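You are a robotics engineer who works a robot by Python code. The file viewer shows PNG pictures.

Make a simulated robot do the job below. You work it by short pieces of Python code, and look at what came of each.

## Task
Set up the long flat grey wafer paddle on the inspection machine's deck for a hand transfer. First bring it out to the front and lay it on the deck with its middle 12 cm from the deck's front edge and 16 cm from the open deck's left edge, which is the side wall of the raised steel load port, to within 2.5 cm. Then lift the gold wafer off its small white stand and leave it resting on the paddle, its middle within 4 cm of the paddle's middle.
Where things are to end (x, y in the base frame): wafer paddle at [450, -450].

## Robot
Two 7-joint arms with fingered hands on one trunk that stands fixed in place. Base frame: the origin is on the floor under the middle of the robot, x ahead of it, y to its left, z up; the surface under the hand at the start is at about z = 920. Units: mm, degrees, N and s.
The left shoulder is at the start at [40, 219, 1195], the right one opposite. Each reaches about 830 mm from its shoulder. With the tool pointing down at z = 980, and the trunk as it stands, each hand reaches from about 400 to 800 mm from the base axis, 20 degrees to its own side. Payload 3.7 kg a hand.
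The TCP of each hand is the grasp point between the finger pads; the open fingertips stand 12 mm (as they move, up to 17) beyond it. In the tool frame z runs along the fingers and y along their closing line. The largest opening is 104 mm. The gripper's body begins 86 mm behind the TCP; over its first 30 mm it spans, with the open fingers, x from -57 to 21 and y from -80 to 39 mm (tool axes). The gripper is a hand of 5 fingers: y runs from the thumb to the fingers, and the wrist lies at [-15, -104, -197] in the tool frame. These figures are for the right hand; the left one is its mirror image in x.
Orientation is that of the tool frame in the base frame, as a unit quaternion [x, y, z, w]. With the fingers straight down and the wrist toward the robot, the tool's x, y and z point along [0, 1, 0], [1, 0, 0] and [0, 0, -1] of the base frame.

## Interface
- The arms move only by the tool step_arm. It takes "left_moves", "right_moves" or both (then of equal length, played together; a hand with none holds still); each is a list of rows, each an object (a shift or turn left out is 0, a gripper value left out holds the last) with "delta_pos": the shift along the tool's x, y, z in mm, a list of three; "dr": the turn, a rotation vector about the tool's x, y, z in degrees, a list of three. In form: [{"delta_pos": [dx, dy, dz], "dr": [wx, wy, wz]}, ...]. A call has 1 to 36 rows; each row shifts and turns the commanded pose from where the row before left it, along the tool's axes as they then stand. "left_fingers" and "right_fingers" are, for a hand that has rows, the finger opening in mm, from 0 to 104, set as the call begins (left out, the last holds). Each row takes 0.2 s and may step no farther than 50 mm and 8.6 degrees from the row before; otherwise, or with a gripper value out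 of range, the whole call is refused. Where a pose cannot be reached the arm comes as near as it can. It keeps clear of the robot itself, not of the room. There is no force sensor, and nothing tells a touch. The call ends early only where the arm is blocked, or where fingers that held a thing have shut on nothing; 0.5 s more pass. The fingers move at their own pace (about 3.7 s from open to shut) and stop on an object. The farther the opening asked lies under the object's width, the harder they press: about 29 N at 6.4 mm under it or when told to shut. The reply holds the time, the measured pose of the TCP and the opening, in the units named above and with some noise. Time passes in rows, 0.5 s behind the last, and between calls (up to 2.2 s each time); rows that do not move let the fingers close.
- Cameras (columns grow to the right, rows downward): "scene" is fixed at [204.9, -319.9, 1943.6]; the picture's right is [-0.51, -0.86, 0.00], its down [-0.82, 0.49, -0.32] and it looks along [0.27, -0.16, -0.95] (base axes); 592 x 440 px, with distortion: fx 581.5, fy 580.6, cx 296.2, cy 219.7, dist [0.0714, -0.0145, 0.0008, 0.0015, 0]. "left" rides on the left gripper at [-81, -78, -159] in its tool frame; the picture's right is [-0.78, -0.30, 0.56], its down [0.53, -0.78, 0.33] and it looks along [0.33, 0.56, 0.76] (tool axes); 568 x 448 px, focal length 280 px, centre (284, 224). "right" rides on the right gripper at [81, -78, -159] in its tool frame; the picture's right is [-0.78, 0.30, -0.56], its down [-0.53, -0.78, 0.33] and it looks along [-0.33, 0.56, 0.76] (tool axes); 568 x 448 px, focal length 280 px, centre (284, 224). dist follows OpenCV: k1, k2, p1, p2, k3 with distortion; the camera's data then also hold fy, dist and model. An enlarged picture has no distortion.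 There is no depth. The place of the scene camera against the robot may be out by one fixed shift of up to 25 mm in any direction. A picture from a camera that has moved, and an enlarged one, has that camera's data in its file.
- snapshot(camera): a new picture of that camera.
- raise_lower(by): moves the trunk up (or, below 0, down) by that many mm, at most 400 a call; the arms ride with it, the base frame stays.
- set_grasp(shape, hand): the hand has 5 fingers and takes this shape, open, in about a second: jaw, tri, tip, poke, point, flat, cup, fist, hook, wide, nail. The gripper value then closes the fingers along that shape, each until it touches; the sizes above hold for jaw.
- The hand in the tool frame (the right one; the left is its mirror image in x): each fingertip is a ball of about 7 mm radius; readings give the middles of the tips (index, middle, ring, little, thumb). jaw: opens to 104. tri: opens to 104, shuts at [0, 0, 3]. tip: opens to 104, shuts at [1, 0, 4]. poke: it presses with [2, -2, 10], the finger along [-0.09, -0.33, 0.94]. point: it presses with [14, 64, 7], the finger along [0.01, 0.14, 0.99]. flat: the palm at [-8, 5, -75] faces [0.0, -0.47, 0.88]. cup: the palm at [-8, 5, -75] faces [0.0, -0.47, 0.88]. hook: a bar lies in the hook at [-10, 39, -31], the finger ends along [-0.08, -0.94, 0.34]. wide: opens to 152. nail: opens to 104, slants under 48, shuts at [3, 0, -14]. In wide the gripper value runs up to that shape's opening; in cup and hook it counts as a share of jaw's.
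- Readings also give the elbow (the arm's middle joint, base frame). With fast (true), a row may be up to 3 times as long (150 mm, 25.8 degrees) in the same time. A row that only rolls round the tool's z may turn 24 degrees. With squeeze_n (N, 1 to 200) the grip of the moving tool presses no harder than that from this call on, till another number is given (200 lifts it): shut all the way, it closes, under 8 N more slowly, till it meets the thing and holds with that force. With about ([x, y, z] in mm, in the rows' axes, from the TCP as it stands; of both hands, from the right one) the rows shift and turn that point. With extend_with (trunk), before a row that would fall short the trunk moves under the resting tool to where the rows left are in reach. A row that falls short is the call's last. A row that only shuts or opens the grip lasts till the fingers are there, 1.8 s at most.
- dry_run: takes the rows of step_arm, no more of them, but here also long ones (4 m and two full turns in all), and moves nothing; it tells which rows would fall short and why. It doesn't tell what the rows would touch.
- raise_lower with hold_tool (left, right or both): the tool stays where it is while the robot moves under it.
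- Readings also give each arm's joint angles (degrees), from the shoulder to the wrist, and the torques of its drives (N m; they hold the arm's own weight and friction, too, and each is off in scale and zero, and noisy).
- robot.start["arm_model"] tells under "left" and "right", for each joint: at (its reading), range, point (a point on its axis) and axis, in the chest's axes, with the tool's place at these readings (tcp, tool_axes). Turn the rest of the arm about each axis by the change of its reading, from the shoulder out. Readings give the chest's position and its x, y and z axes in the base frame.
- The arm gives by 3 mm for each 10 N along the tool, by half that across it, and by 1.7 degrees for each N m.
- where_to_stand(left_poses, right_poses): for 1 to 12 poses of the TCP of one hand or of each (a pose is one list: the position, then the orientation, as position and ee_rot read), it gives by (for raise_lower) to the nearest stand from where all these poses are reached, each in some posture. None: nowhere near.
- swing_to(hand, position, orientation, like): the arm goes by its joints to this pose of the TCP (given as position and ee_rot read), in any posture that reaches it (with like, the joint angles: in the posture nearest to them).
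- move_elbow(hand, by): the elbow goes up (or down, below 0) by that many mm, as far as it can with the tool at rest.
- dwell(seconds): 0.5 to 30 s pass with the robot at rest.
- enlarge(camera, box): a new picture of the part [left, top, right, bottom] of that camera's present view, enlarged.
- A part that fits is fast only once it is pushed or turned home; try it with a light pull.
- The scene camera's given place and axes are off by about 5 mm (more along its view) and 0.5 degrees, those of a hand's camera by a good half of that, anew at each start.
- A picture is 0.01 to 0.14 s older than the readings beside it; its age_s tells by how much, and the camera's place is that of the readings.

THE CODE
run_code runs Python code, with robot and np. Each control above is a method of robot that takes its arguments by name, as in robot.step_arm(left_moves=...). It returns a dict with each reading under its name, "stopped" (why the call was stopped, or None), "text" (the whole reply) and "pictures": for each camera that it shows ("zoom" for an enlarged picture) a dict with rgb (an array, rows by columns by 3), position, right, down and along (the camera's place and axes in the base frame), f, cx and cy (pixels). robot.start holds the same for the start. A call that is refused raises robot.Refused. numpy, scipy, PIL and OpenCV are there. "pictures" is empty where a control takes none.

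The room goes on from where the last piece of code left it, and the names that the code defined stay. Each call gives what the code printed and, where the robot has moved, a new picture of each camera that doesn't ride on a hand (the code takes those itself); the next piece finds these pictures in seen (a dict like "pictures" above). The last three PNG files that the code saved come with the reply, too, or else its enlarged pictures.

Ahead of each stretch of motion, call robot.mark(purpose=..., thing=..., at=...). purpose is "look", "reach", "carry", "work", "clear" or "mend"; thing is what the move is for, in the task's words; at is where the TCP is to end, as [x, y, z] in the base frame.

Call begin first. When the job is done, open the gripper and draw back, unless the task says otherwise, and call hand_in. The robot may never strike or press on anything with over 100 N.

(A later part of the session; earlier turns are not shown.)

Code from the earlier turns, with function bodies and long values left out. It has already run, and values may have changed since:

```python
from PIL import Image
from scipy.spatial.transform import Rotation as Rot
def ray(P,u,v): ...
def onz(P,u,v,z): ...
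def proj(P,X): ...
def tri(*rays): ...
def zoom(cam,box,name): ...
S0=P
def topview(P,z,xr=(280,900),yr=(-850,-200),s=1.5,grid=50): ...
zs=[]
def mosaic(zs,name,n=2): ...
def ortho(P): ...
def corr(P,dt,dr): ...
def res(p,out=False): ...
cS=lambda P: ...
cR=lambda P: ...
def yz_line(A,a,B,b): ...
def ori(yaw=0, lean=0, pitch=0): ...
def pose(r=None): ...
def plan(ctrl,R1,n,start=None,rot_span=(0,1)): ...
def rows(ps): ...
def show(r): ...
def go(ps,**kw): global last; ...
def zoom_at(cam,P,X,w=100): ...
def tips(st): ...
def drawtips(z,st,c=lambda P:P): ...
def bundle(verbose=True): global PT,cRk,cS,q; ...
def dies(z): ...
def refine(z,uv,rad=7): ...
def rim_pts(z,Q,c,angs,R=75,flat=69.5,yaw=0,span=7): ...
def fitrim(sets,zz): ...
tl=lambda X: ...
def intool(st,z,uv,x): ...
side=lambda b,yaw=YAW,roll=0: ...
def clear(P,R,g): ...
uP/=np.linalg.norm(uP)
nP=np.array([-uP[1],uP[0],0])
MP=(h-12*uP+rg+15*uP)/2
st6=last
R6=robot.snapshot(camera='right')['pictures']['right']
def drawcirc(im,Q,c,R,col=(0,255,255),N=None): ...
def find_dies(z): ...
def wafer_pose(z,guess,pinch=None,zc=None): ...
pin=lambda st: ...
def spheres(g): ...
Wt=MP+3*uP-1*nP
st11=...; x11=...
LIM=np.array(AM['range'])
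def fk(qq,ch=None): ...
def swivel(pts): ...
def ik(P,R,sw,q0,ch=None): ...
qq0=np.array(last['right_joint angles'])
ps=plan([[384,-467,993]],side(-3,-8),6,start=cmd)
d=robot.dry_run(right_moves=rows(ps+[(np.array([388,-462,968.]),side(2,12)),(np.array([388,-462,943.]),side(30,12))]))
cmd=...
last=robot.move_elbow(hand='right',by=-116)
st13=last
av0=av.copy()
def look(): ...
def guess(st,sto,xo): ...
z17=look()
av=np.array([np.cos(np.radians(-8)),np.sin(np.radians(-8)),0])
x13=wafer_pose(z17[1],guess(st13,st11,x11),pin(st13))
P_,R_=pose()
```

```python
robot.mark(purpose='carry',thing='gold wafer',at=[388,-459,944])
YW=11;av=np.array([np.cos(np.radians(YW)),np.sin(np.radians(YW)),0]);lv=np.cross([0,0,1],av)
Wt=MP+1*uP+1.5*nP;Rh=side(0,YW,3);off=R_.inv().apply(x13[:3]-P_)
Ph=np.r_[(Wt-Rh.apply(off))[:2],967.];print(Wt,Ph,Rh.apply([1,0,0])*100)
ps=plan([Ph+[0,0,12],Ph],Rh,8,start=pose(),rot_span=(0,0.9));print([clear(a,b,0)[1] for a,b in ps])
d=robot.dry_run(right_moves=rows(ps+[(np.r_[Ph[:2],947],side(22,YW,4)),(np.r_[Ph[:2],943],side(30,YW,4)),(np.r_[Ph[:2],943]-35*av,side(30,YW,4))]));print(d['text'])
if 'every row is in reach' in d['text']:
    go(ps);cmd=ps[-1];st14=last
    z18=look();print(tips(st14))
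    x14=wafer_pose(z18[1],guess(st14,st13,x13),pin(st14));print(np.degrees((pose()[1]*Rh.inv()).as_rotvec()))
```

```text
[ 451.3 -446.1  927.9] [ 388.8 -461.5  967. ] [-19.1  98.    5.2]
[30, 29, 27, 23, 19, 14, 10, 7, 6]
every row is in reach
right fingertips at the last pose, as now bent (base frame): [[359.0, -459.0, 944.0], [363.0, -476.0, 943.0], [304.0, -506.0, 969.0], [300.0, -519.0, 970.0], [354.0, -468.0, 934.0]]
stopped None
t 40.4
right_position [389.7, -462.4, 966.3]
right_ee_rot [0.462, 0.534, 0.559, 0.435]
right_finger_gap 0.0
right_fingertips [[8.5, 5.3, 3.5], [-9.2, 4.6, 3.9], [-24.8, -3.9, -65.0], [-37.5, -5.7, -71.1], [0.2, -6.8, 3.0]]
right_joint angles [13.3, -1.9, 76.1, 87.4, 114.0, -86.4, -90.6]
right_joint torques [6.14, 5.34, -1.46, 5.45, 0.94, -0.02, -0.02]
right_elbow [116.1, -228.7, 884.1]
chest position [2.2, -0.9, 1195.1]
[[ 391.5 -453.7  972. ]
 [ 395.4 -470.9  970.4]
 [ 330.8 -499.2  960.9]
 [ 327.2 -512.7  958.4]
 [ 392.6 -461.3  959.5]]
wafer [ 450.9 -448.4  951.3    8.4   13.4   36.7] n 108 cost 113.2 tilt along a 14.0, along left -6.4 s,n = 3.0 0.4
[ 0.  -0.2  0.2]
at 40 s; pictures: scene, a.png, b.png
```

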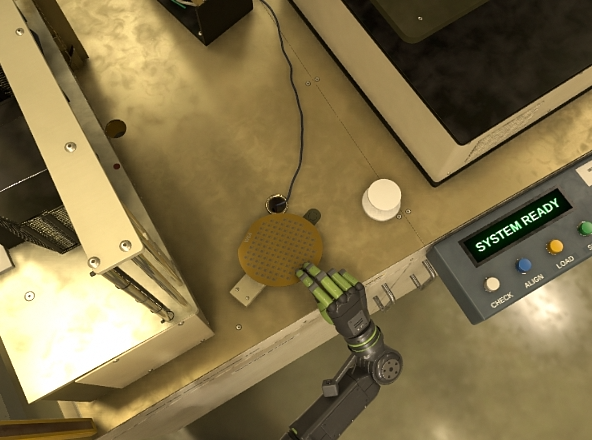

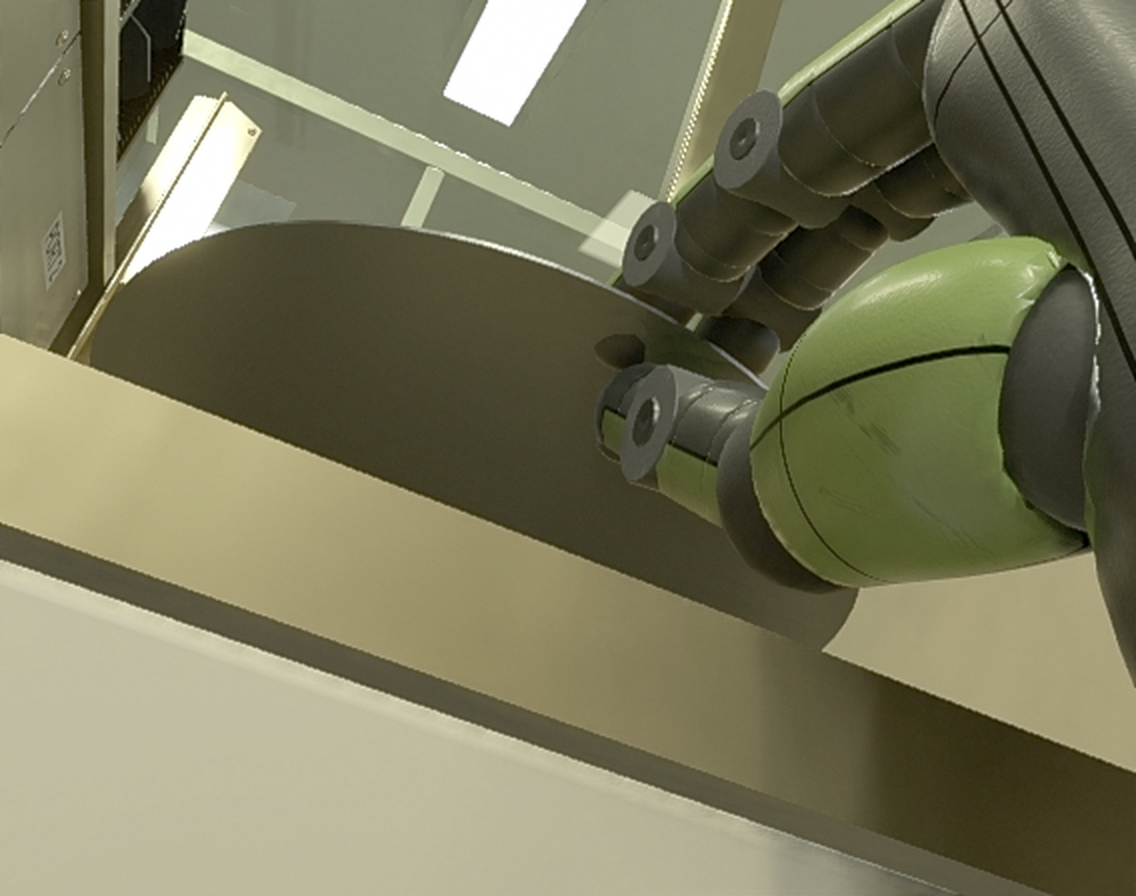

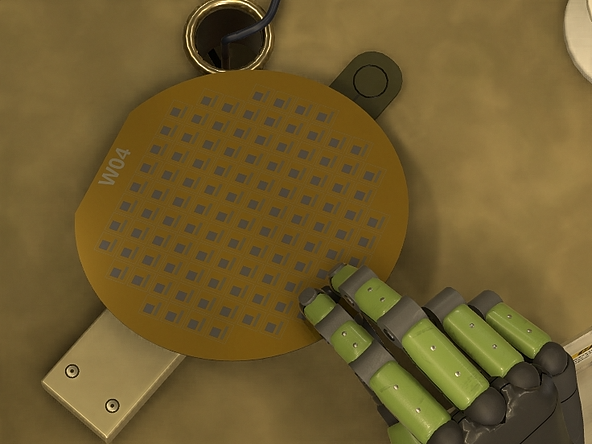

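```python
Pl=np.r_[(cmd[0]+2.5*av)[:2],945.5];Rl=side(28,YW,3)
ps=plan([Pl],Rl,10,start=cmd);print([clear(a,b,0)[1] for a,b in ps])
go(ps,right_fingers=0,squeeze_n=6);cmd=ps[-1];st15=last
z19=look();print(tips(st15))
x15=wafer_pose(z19[1],np.r_[x14[:2]+3*av[:2],934,6,9,37],pin(st15))
zth2=zoom_at('right',R6,pose(st6)[0]-[0,0,15],110);im=drawtips(zth2,st15,cRk)['rgb'];Image.fromarray(im).save('c.png')
```

```text
[6, 7, 7, 8, 9, 9, 9, 10, 10, 10, 9]
stopped None
t 42.6
right_position [392.4, -461.0, 944.9]
right_ee_rot [0.552, 0.653, 0.415, 0.31]
right_finger_gap 0.0
right_fingertips [[8.5, 5.3, 3.5], [-9.2, 4.6, 3.9], [-24.8, -3.9, -65.0], [-37.5, -5.7, -71.1], [-0.5, -9.3, 2.8]]
right_joint angles [1.7, 3.9, 65.8, 102.1, 95.6, -74.8, -72.3]
right_joint torques [3.8, 6.28, 0.13, 5.45, 0.96, 0.21, 0.02]
right_elbow [58.9, -261.9, 878.0]
chest position [2.0, -1.1, 1195.2]
[[ 396.2 -451.7  948.4]
 [ 399.7 -469.   946.7]
 [ 339.4 -498.4  970.2]
 [ 335.8 -512.2  970.8]
 [ 390.6 -461.4  935.3]]
wafer [ 454.7 -448.9  932.8    5.8    8.2   36.3] n 102 cost 3.0 tilt along a 8.6, along left -4.6 s,n = 4.8 3.7
at 43 s; pictures: scene, a.png, b.png, c.png
```

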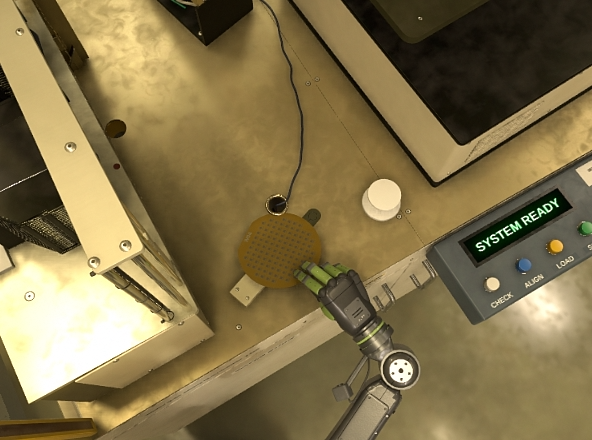

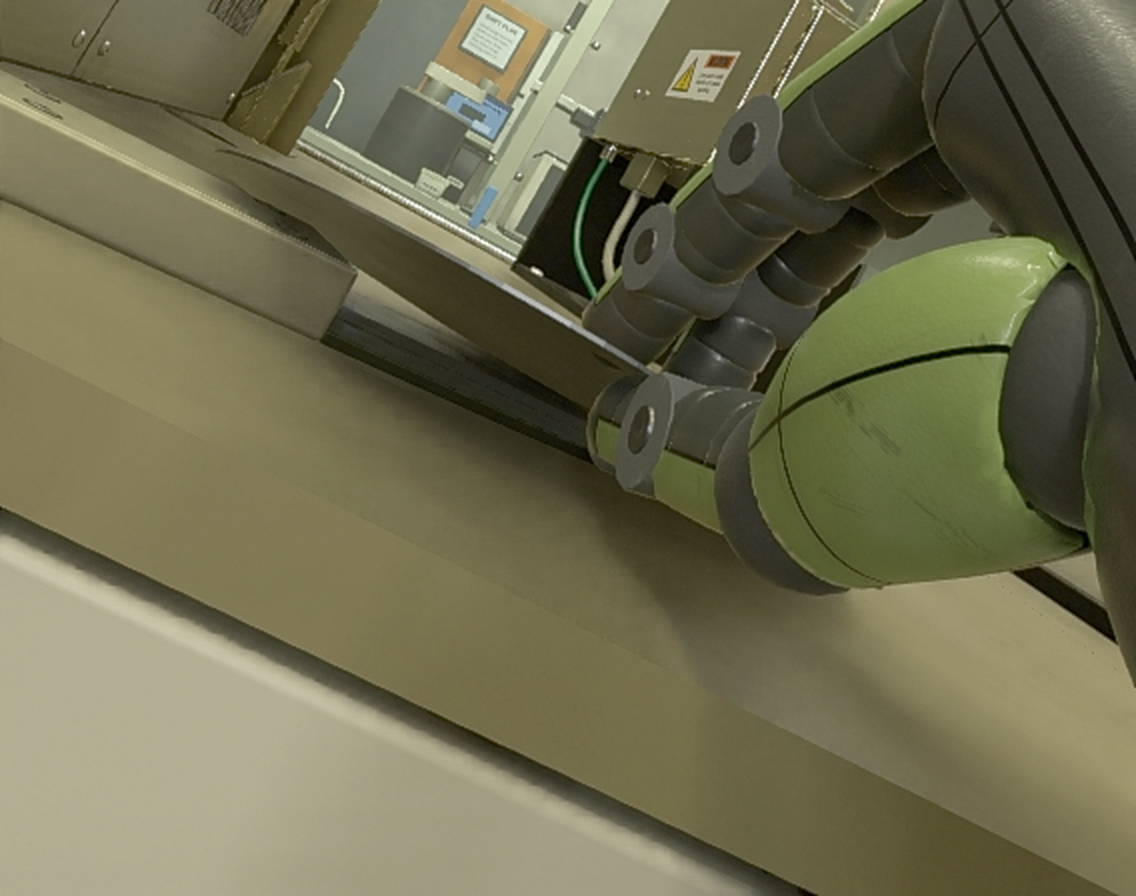

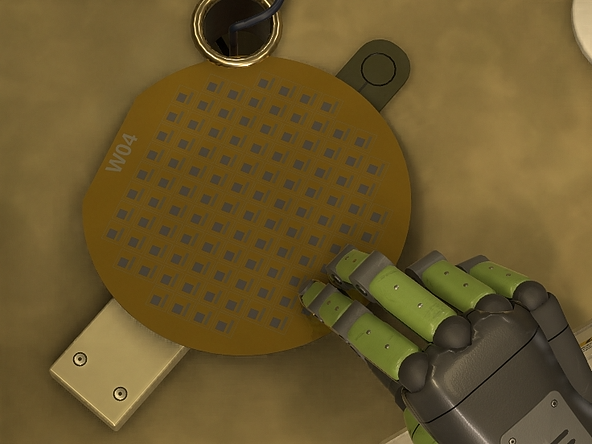

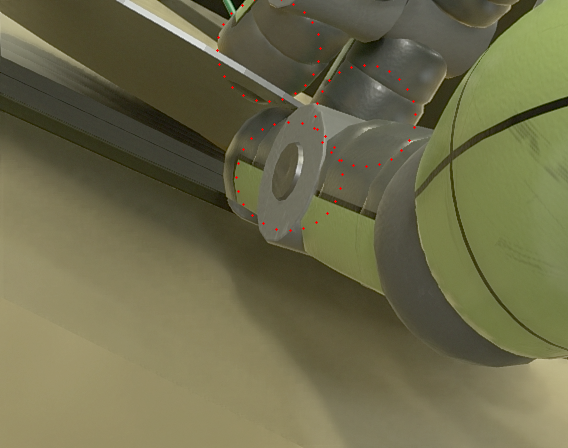

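```python
cn=MP-43.5*uP-20*nP
for uv in [(160,170.5),(178.5,135)]:
    o,d=ray(cRk(z19[0]),*uv);t=((cn-o)[:2]@d[:2])/(d[:2]@d[:2]);print('block corner',o+t*d,cn)
robot.mark(purpose='clear',thing='gold wafer',at=[358,-468,944])
nx=(cmd[0]+[0,0,-1.0],Rl)
last=robot.step_arm(right_moves=rows([cmd,nx])+[{}],right_fingers=14);show(last);cmd=nx;st16=last
z20=look();print(tips(st16))
x16=wafer_pose(z20[1],np.r_[x15[:2]-2*av[:2],931,6,6,36],tips(st16)[4]+[0,0,9])
```

```text
block corner [ 416.1 -410.7  921.2] [ 416.2 -411.3  927.9]
block corner [ 416.1 -410.1  934.4] [ 416.2 -411.3  927.9]
stopped None
t 43.5
right_position [392.9, -461.6, 942.2]
right_ee_rot [0.552, 0.653, 0.415, 0.31]
right_finger_gap 13.2
right_fingertips [[7.9, 13.8, 4.4], [-8.2, 13.9, 4.5], [-25.2, -4.6, -61.4], [-36.6, -7.6, -68.2], [1.2, -15.1, 3.4]]
right_joint angles [1.7, 3.8, 65.8, 101.9, 95.6, -74.8, -72.7]
right_joint torques [3.93, 6.68, 0.16, 5.59, 0.9, 0.2, 0.05]
right_elbow [56.9, -258.4, 879.2]
chest position [2.1, -0.9, 1195.2]
[[ 401.5 -452.4  952.8]
 [ 404.9 -468.1  952. ]
 [ 342.7 -498.7  965.2]
 [ 337.7 -511.4  965.1]
 [ 388.6 -460.4  927.3]]
wafer [ 455.2 -448.6  930.3    5.9    4.3   36.5] n 100 cost 3.2 tilt along a 5.0, along left -5.2 s,n = 4.7 4.3
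at 43 s; pictures: scene, a.png, b.png
```

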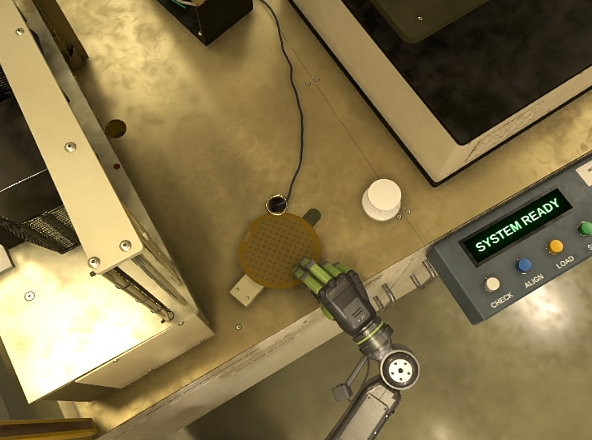

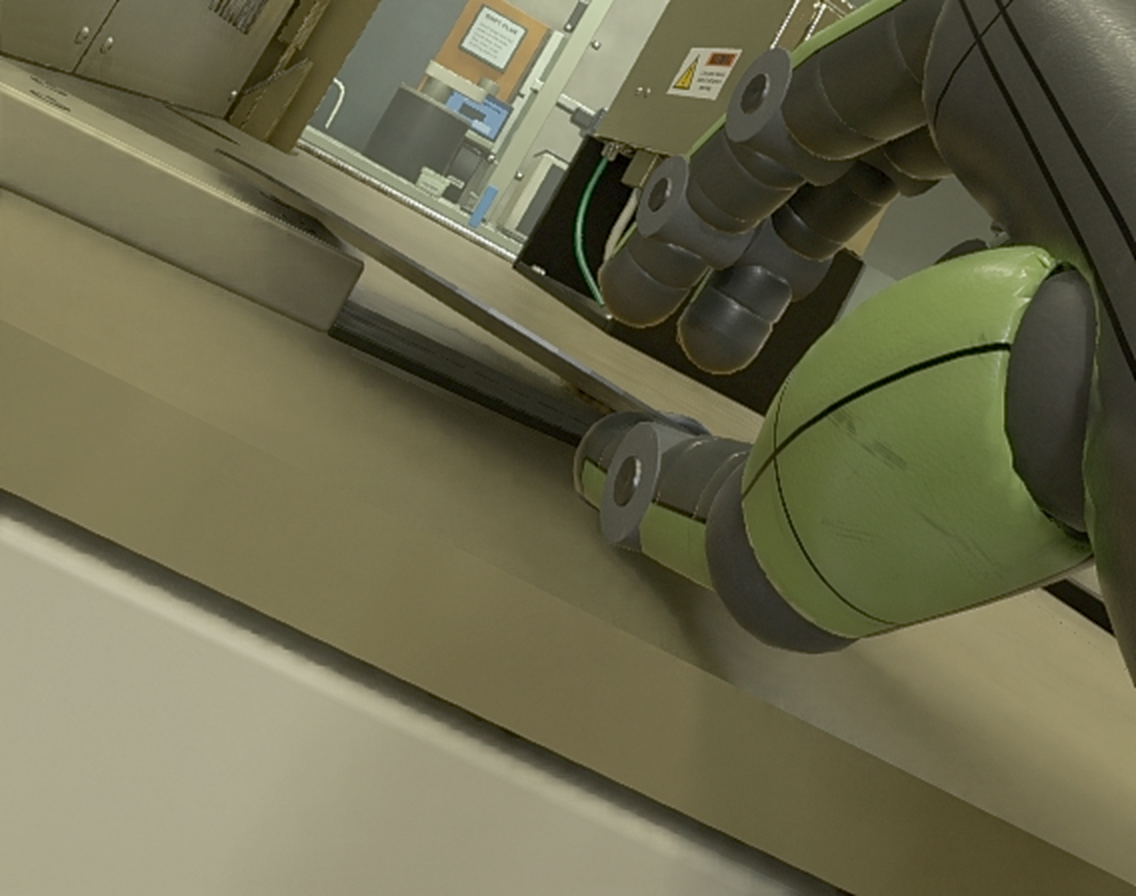

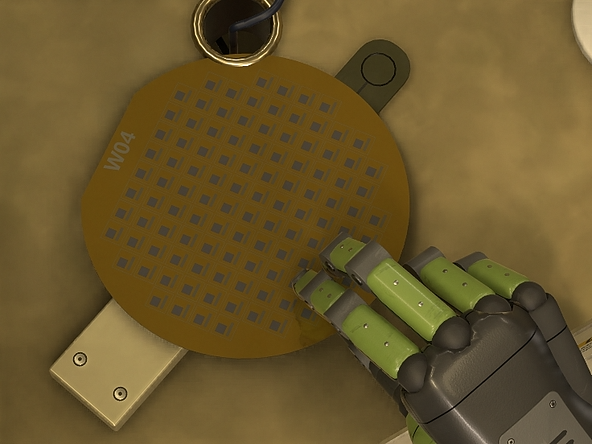

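```python
ps=plan([cmd[0]-13*av+[0,0,0.5]],Rl,3,start=cmd);go(ps);cmd=ps[-1];st17=last
z21=look();print(tips(st17))
x17=wafer_pose(z21[1],np.r_[x16[:2]-2*av[:2],930,5,3,36],None,930.3)
```

```text
stopped None
t 44.4
right_position [379.0, -464.7, 943.0]
right_ee_rot [0.552, 0.653, 0.415, 0.31]
right_finger_gap 14.8
right_fingertips [[7.9, 13.8, 4.4], [-8.2, 13.9, 4.5], [-25.2, -6.9, -55.7], [-36.6, -8.7, -62.1], [1.2, -15.1, 3.4]]
right_joint angles [0.3, 3.9, 67.2, 102.5, 97.1, -75.8, -72.3]
right_joint torques [3.79, 6.98, 0.42, 5.5, 1.11, 0.19, 0.0]
right_elbow [49.8, -258.8, 879.9]
chest position [1.9, -1.1, 1195.2]
[[ 387.6 -455.5  953.6]
 [ 391.  -471.2  952.8]
 [ 332.7 -500.8  961.3]
 [ 328.6 -513.3  962.1]
 [ 374.7 -463.5  928.1]]
wafer [ 455.  -448.6  930.3    5.9    2.    36.4] n 107 cost 2.2 tilt along a 2.7, along left -5.5 s,n = 4.6 4.2
at 44 s; pictures: scene, a.png, b.png
```

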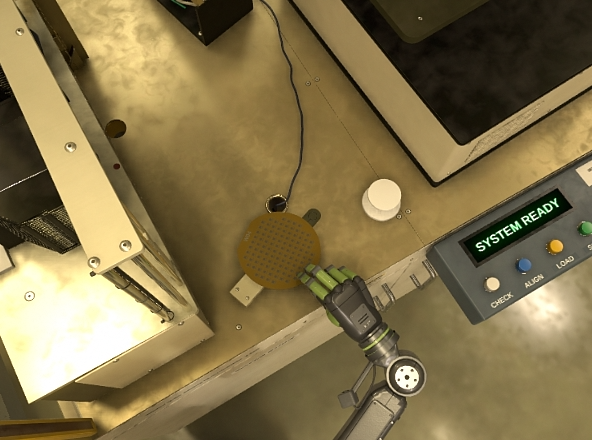

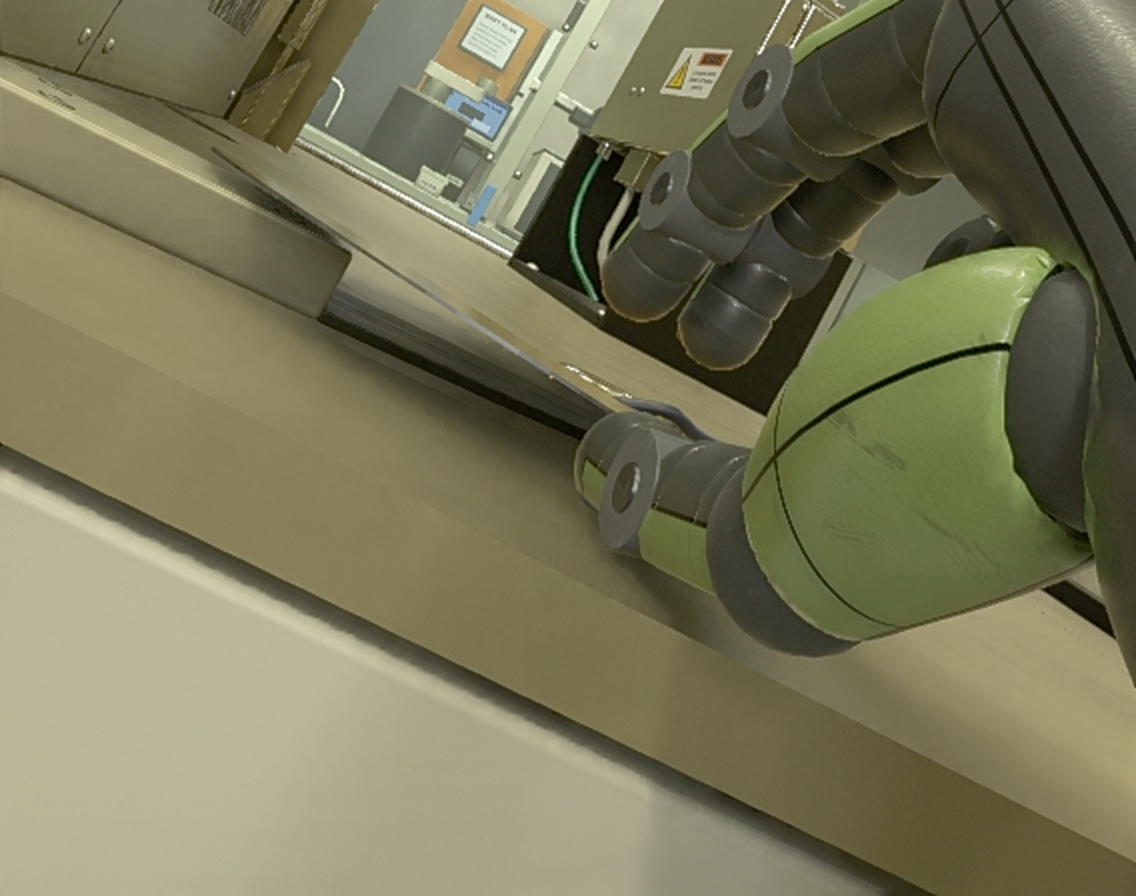

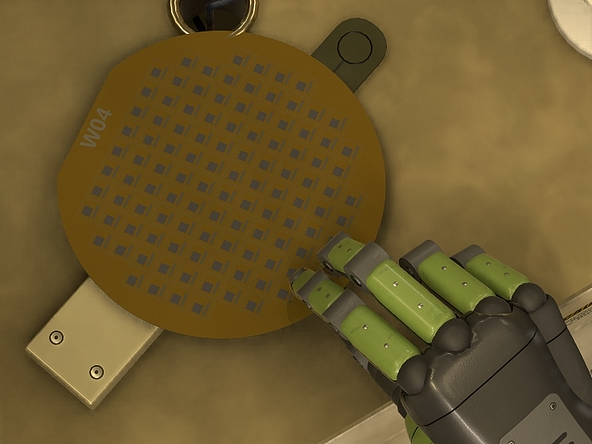

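```python
robot.mark(purpose='clear',thing='gold wafer',at=[335,-490,1040])
ps1=plan([cmd[0]-26*av,cmd[0]-33*av+[0,0,3],cmd[0]-35*av+[0,0,22]],Rl,6,start=cmd)
ps2=plan([ps1[-1][0]+[-3,-1,30],[335,-490,1040]],side(24,YW,0),9,start=ps1[-1])
d=robot.dry_run(right_moves=rows(ps1)+rows(ps2));print(d['text'])
qq=np.array(last['right_joint angles']);sw=swivel(fk(qq)[2])
for a,b in (ps1[-1],ps2[-1]):
    qq=ik(a,b,sw,qq);print(qq,fk(qq)[2][[3,5]])
if 'every row is in reach' in d['text']:
    go(ps1)
    zside=zoom_at('right',robot.snapshot(camera='right')['pictures']['right'],[450,-440,928],240)
    Image.fromarray(np.clip(255*(zside['rgb']/255.)**0.65,0,255).astype(np.uint8)).resize((1136,896),Image.LANCZOS).save('a.png')
    go(ps2,right_fingers=104);cmd=ps2[-1]
    zf=zoom_at('scene',S0,[450,-446,925],170);Image.fromarray(zf['rgb']).save('b.png')
    xf=wafer_pose(zf,np.r_[x17[:2],930,5,2,36],None,930.3)
    Sf=robot.snapshot(camera='scene')['pictures']['scene']
    Image.fromarray(np.hstack([S0['rgb'],Sf['rgb']])).save('c.png')
```

```text
every row is in reach
right fingertips at the last pose, as now bent (base frame): [[344.0, -481.0, 1050.0], [347.0, -498.0, 1050.0], [288.0, -526.0, 1055.0], [284.0, -539.0, 1056.0], [333.0, -491.0, 1024.0]]
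[ -0.2   3.9  73.2 107.4  97.4 -80.6 -66.9] [[  45.3 -259.6  879.8]
 [ 127.9 -527.5  966.7]]
[  1.3  10.7  75.5 111.2 100.7 -79.8 -59.4] [[  52.4 -296.9  887.2]
 [ 119.3 -547.2 1024.9]]
stopped None
t 46.0
right_position [345.4, -472.0, 966.3]
right_ee_rot [0.552, 0.653, 0.415, 0.31]
right_finger_gap 14.8
right_fingertips [[7.9, 13.8, 4.4], [-8.2, 13.9, 4.5], [-25.2, -6.9, -55.7], [-36.6, -8.7, -62.1], [1.2, -15.1, 3.4]]
right_joint angles [-3.1, 5.1, 70.8, 106.8, 100.3, -77.5, -67.7]
right_joint torques [2.61, 7.15, 0.95, 4.99, 1.12, 0.23, -0.04]
right_elbow [29.2, -268.2, 879.5]
chest position [1.8, -1.0, 1195.2]
stopped None
t 48.1
right_position [337.2, -490.0, 1038.2]
right_ee_rot [0.531, 0.65, 0.422, 0.343]
right_finger_gap 97.3
right_fingertips [[8.5, 57.4, 3.0], [-8.7, 59.1, 4.4], [-25.2, -6.9, -55.7], [-36.6, -8.7, -62.1], [-0.4, -59.5, 0.8]]
right_joint angles [-1.9, 11.9, 73.5, 110.8, 103.4, -76.5, -60.2]
right_joint torques [3.09, 8.33, 0.64, 4.63, 0.84, 0.57, -0.03]
right_elbow [36.6, -301.3, 889.8]
chest position [1.8, -1.3, 1195.2]
wafer [ 454.9 -448.5  930.3    5.9    0.2   36.3] n 108 cost 2.5 tilt along a 0.9, along left -5.8 s,n = 4.5 4.1
at 49 s; pictures: scene, a.png, b.png, c.png
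```

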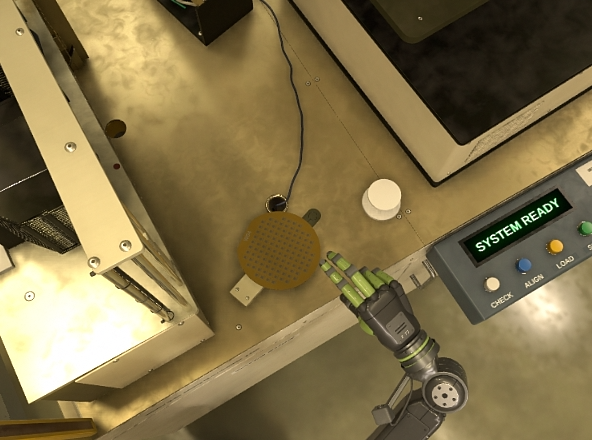

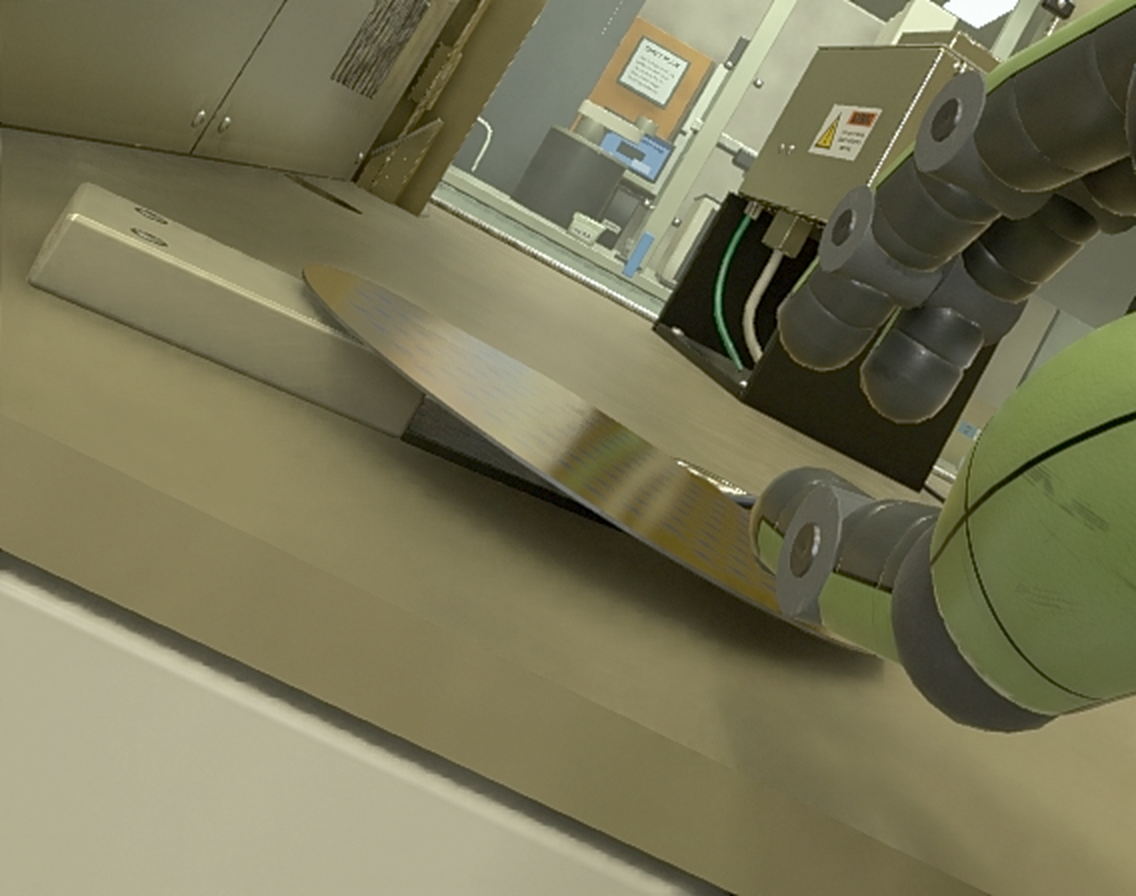

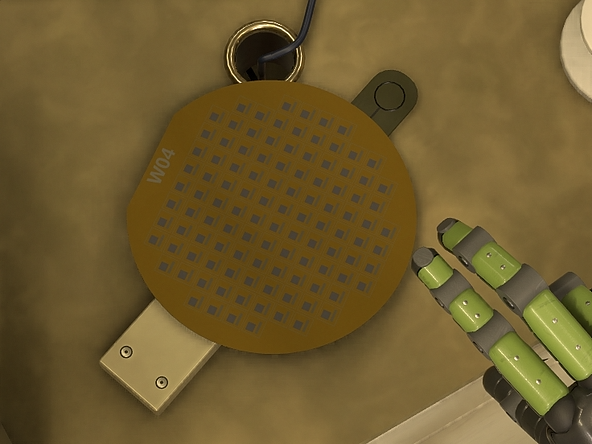

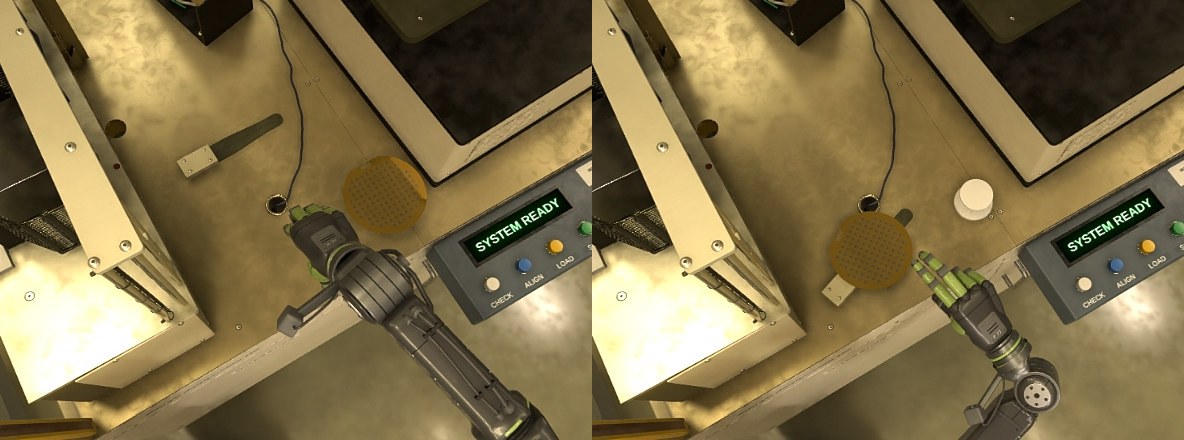

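```python
Q=cS(zf);h=(onz(Q,126,352,933.8)+onz(Q,161.5,382,933.8))/2;rg=onz(Q,389.5,96,922);u_=(rg-h)*[1,1,0];u_/=np.linalg.norm(u_);M2=(h-12*u_+rg+15*u_)/2
fe=onz(cS(zs[0]),400,329,920)[0]
print('paddle',M2[:2],'from front',round(M2[0]-fe,1),'from port wall',round(PT['corner'][1]-M2[1],1),'wafer offset',round(np.linalg.norm((xf[:3]-M2)[:2]),1))
N=Rot.from_rotvec(np.radians(xf[3:])).apply([0,0,1]);print('tilt along/across paddle',np.degrees(N@uP),np.degrees(N@nP))
print('stand top',onz(cS(Sf),384.5,195,965))
```

```text
paddle [ 449.6 -445.7] from front 119.5 from port wall 167.4 wafer offset 6.0
tilt along/across paddle 5.841981786089642 0.05915556622259827
stand top [ 440.  -658.8  965. ]
at 49 s; pictures: none, as the robot has not moved
```

Request:
hand_in()

```text
Handed in.
```

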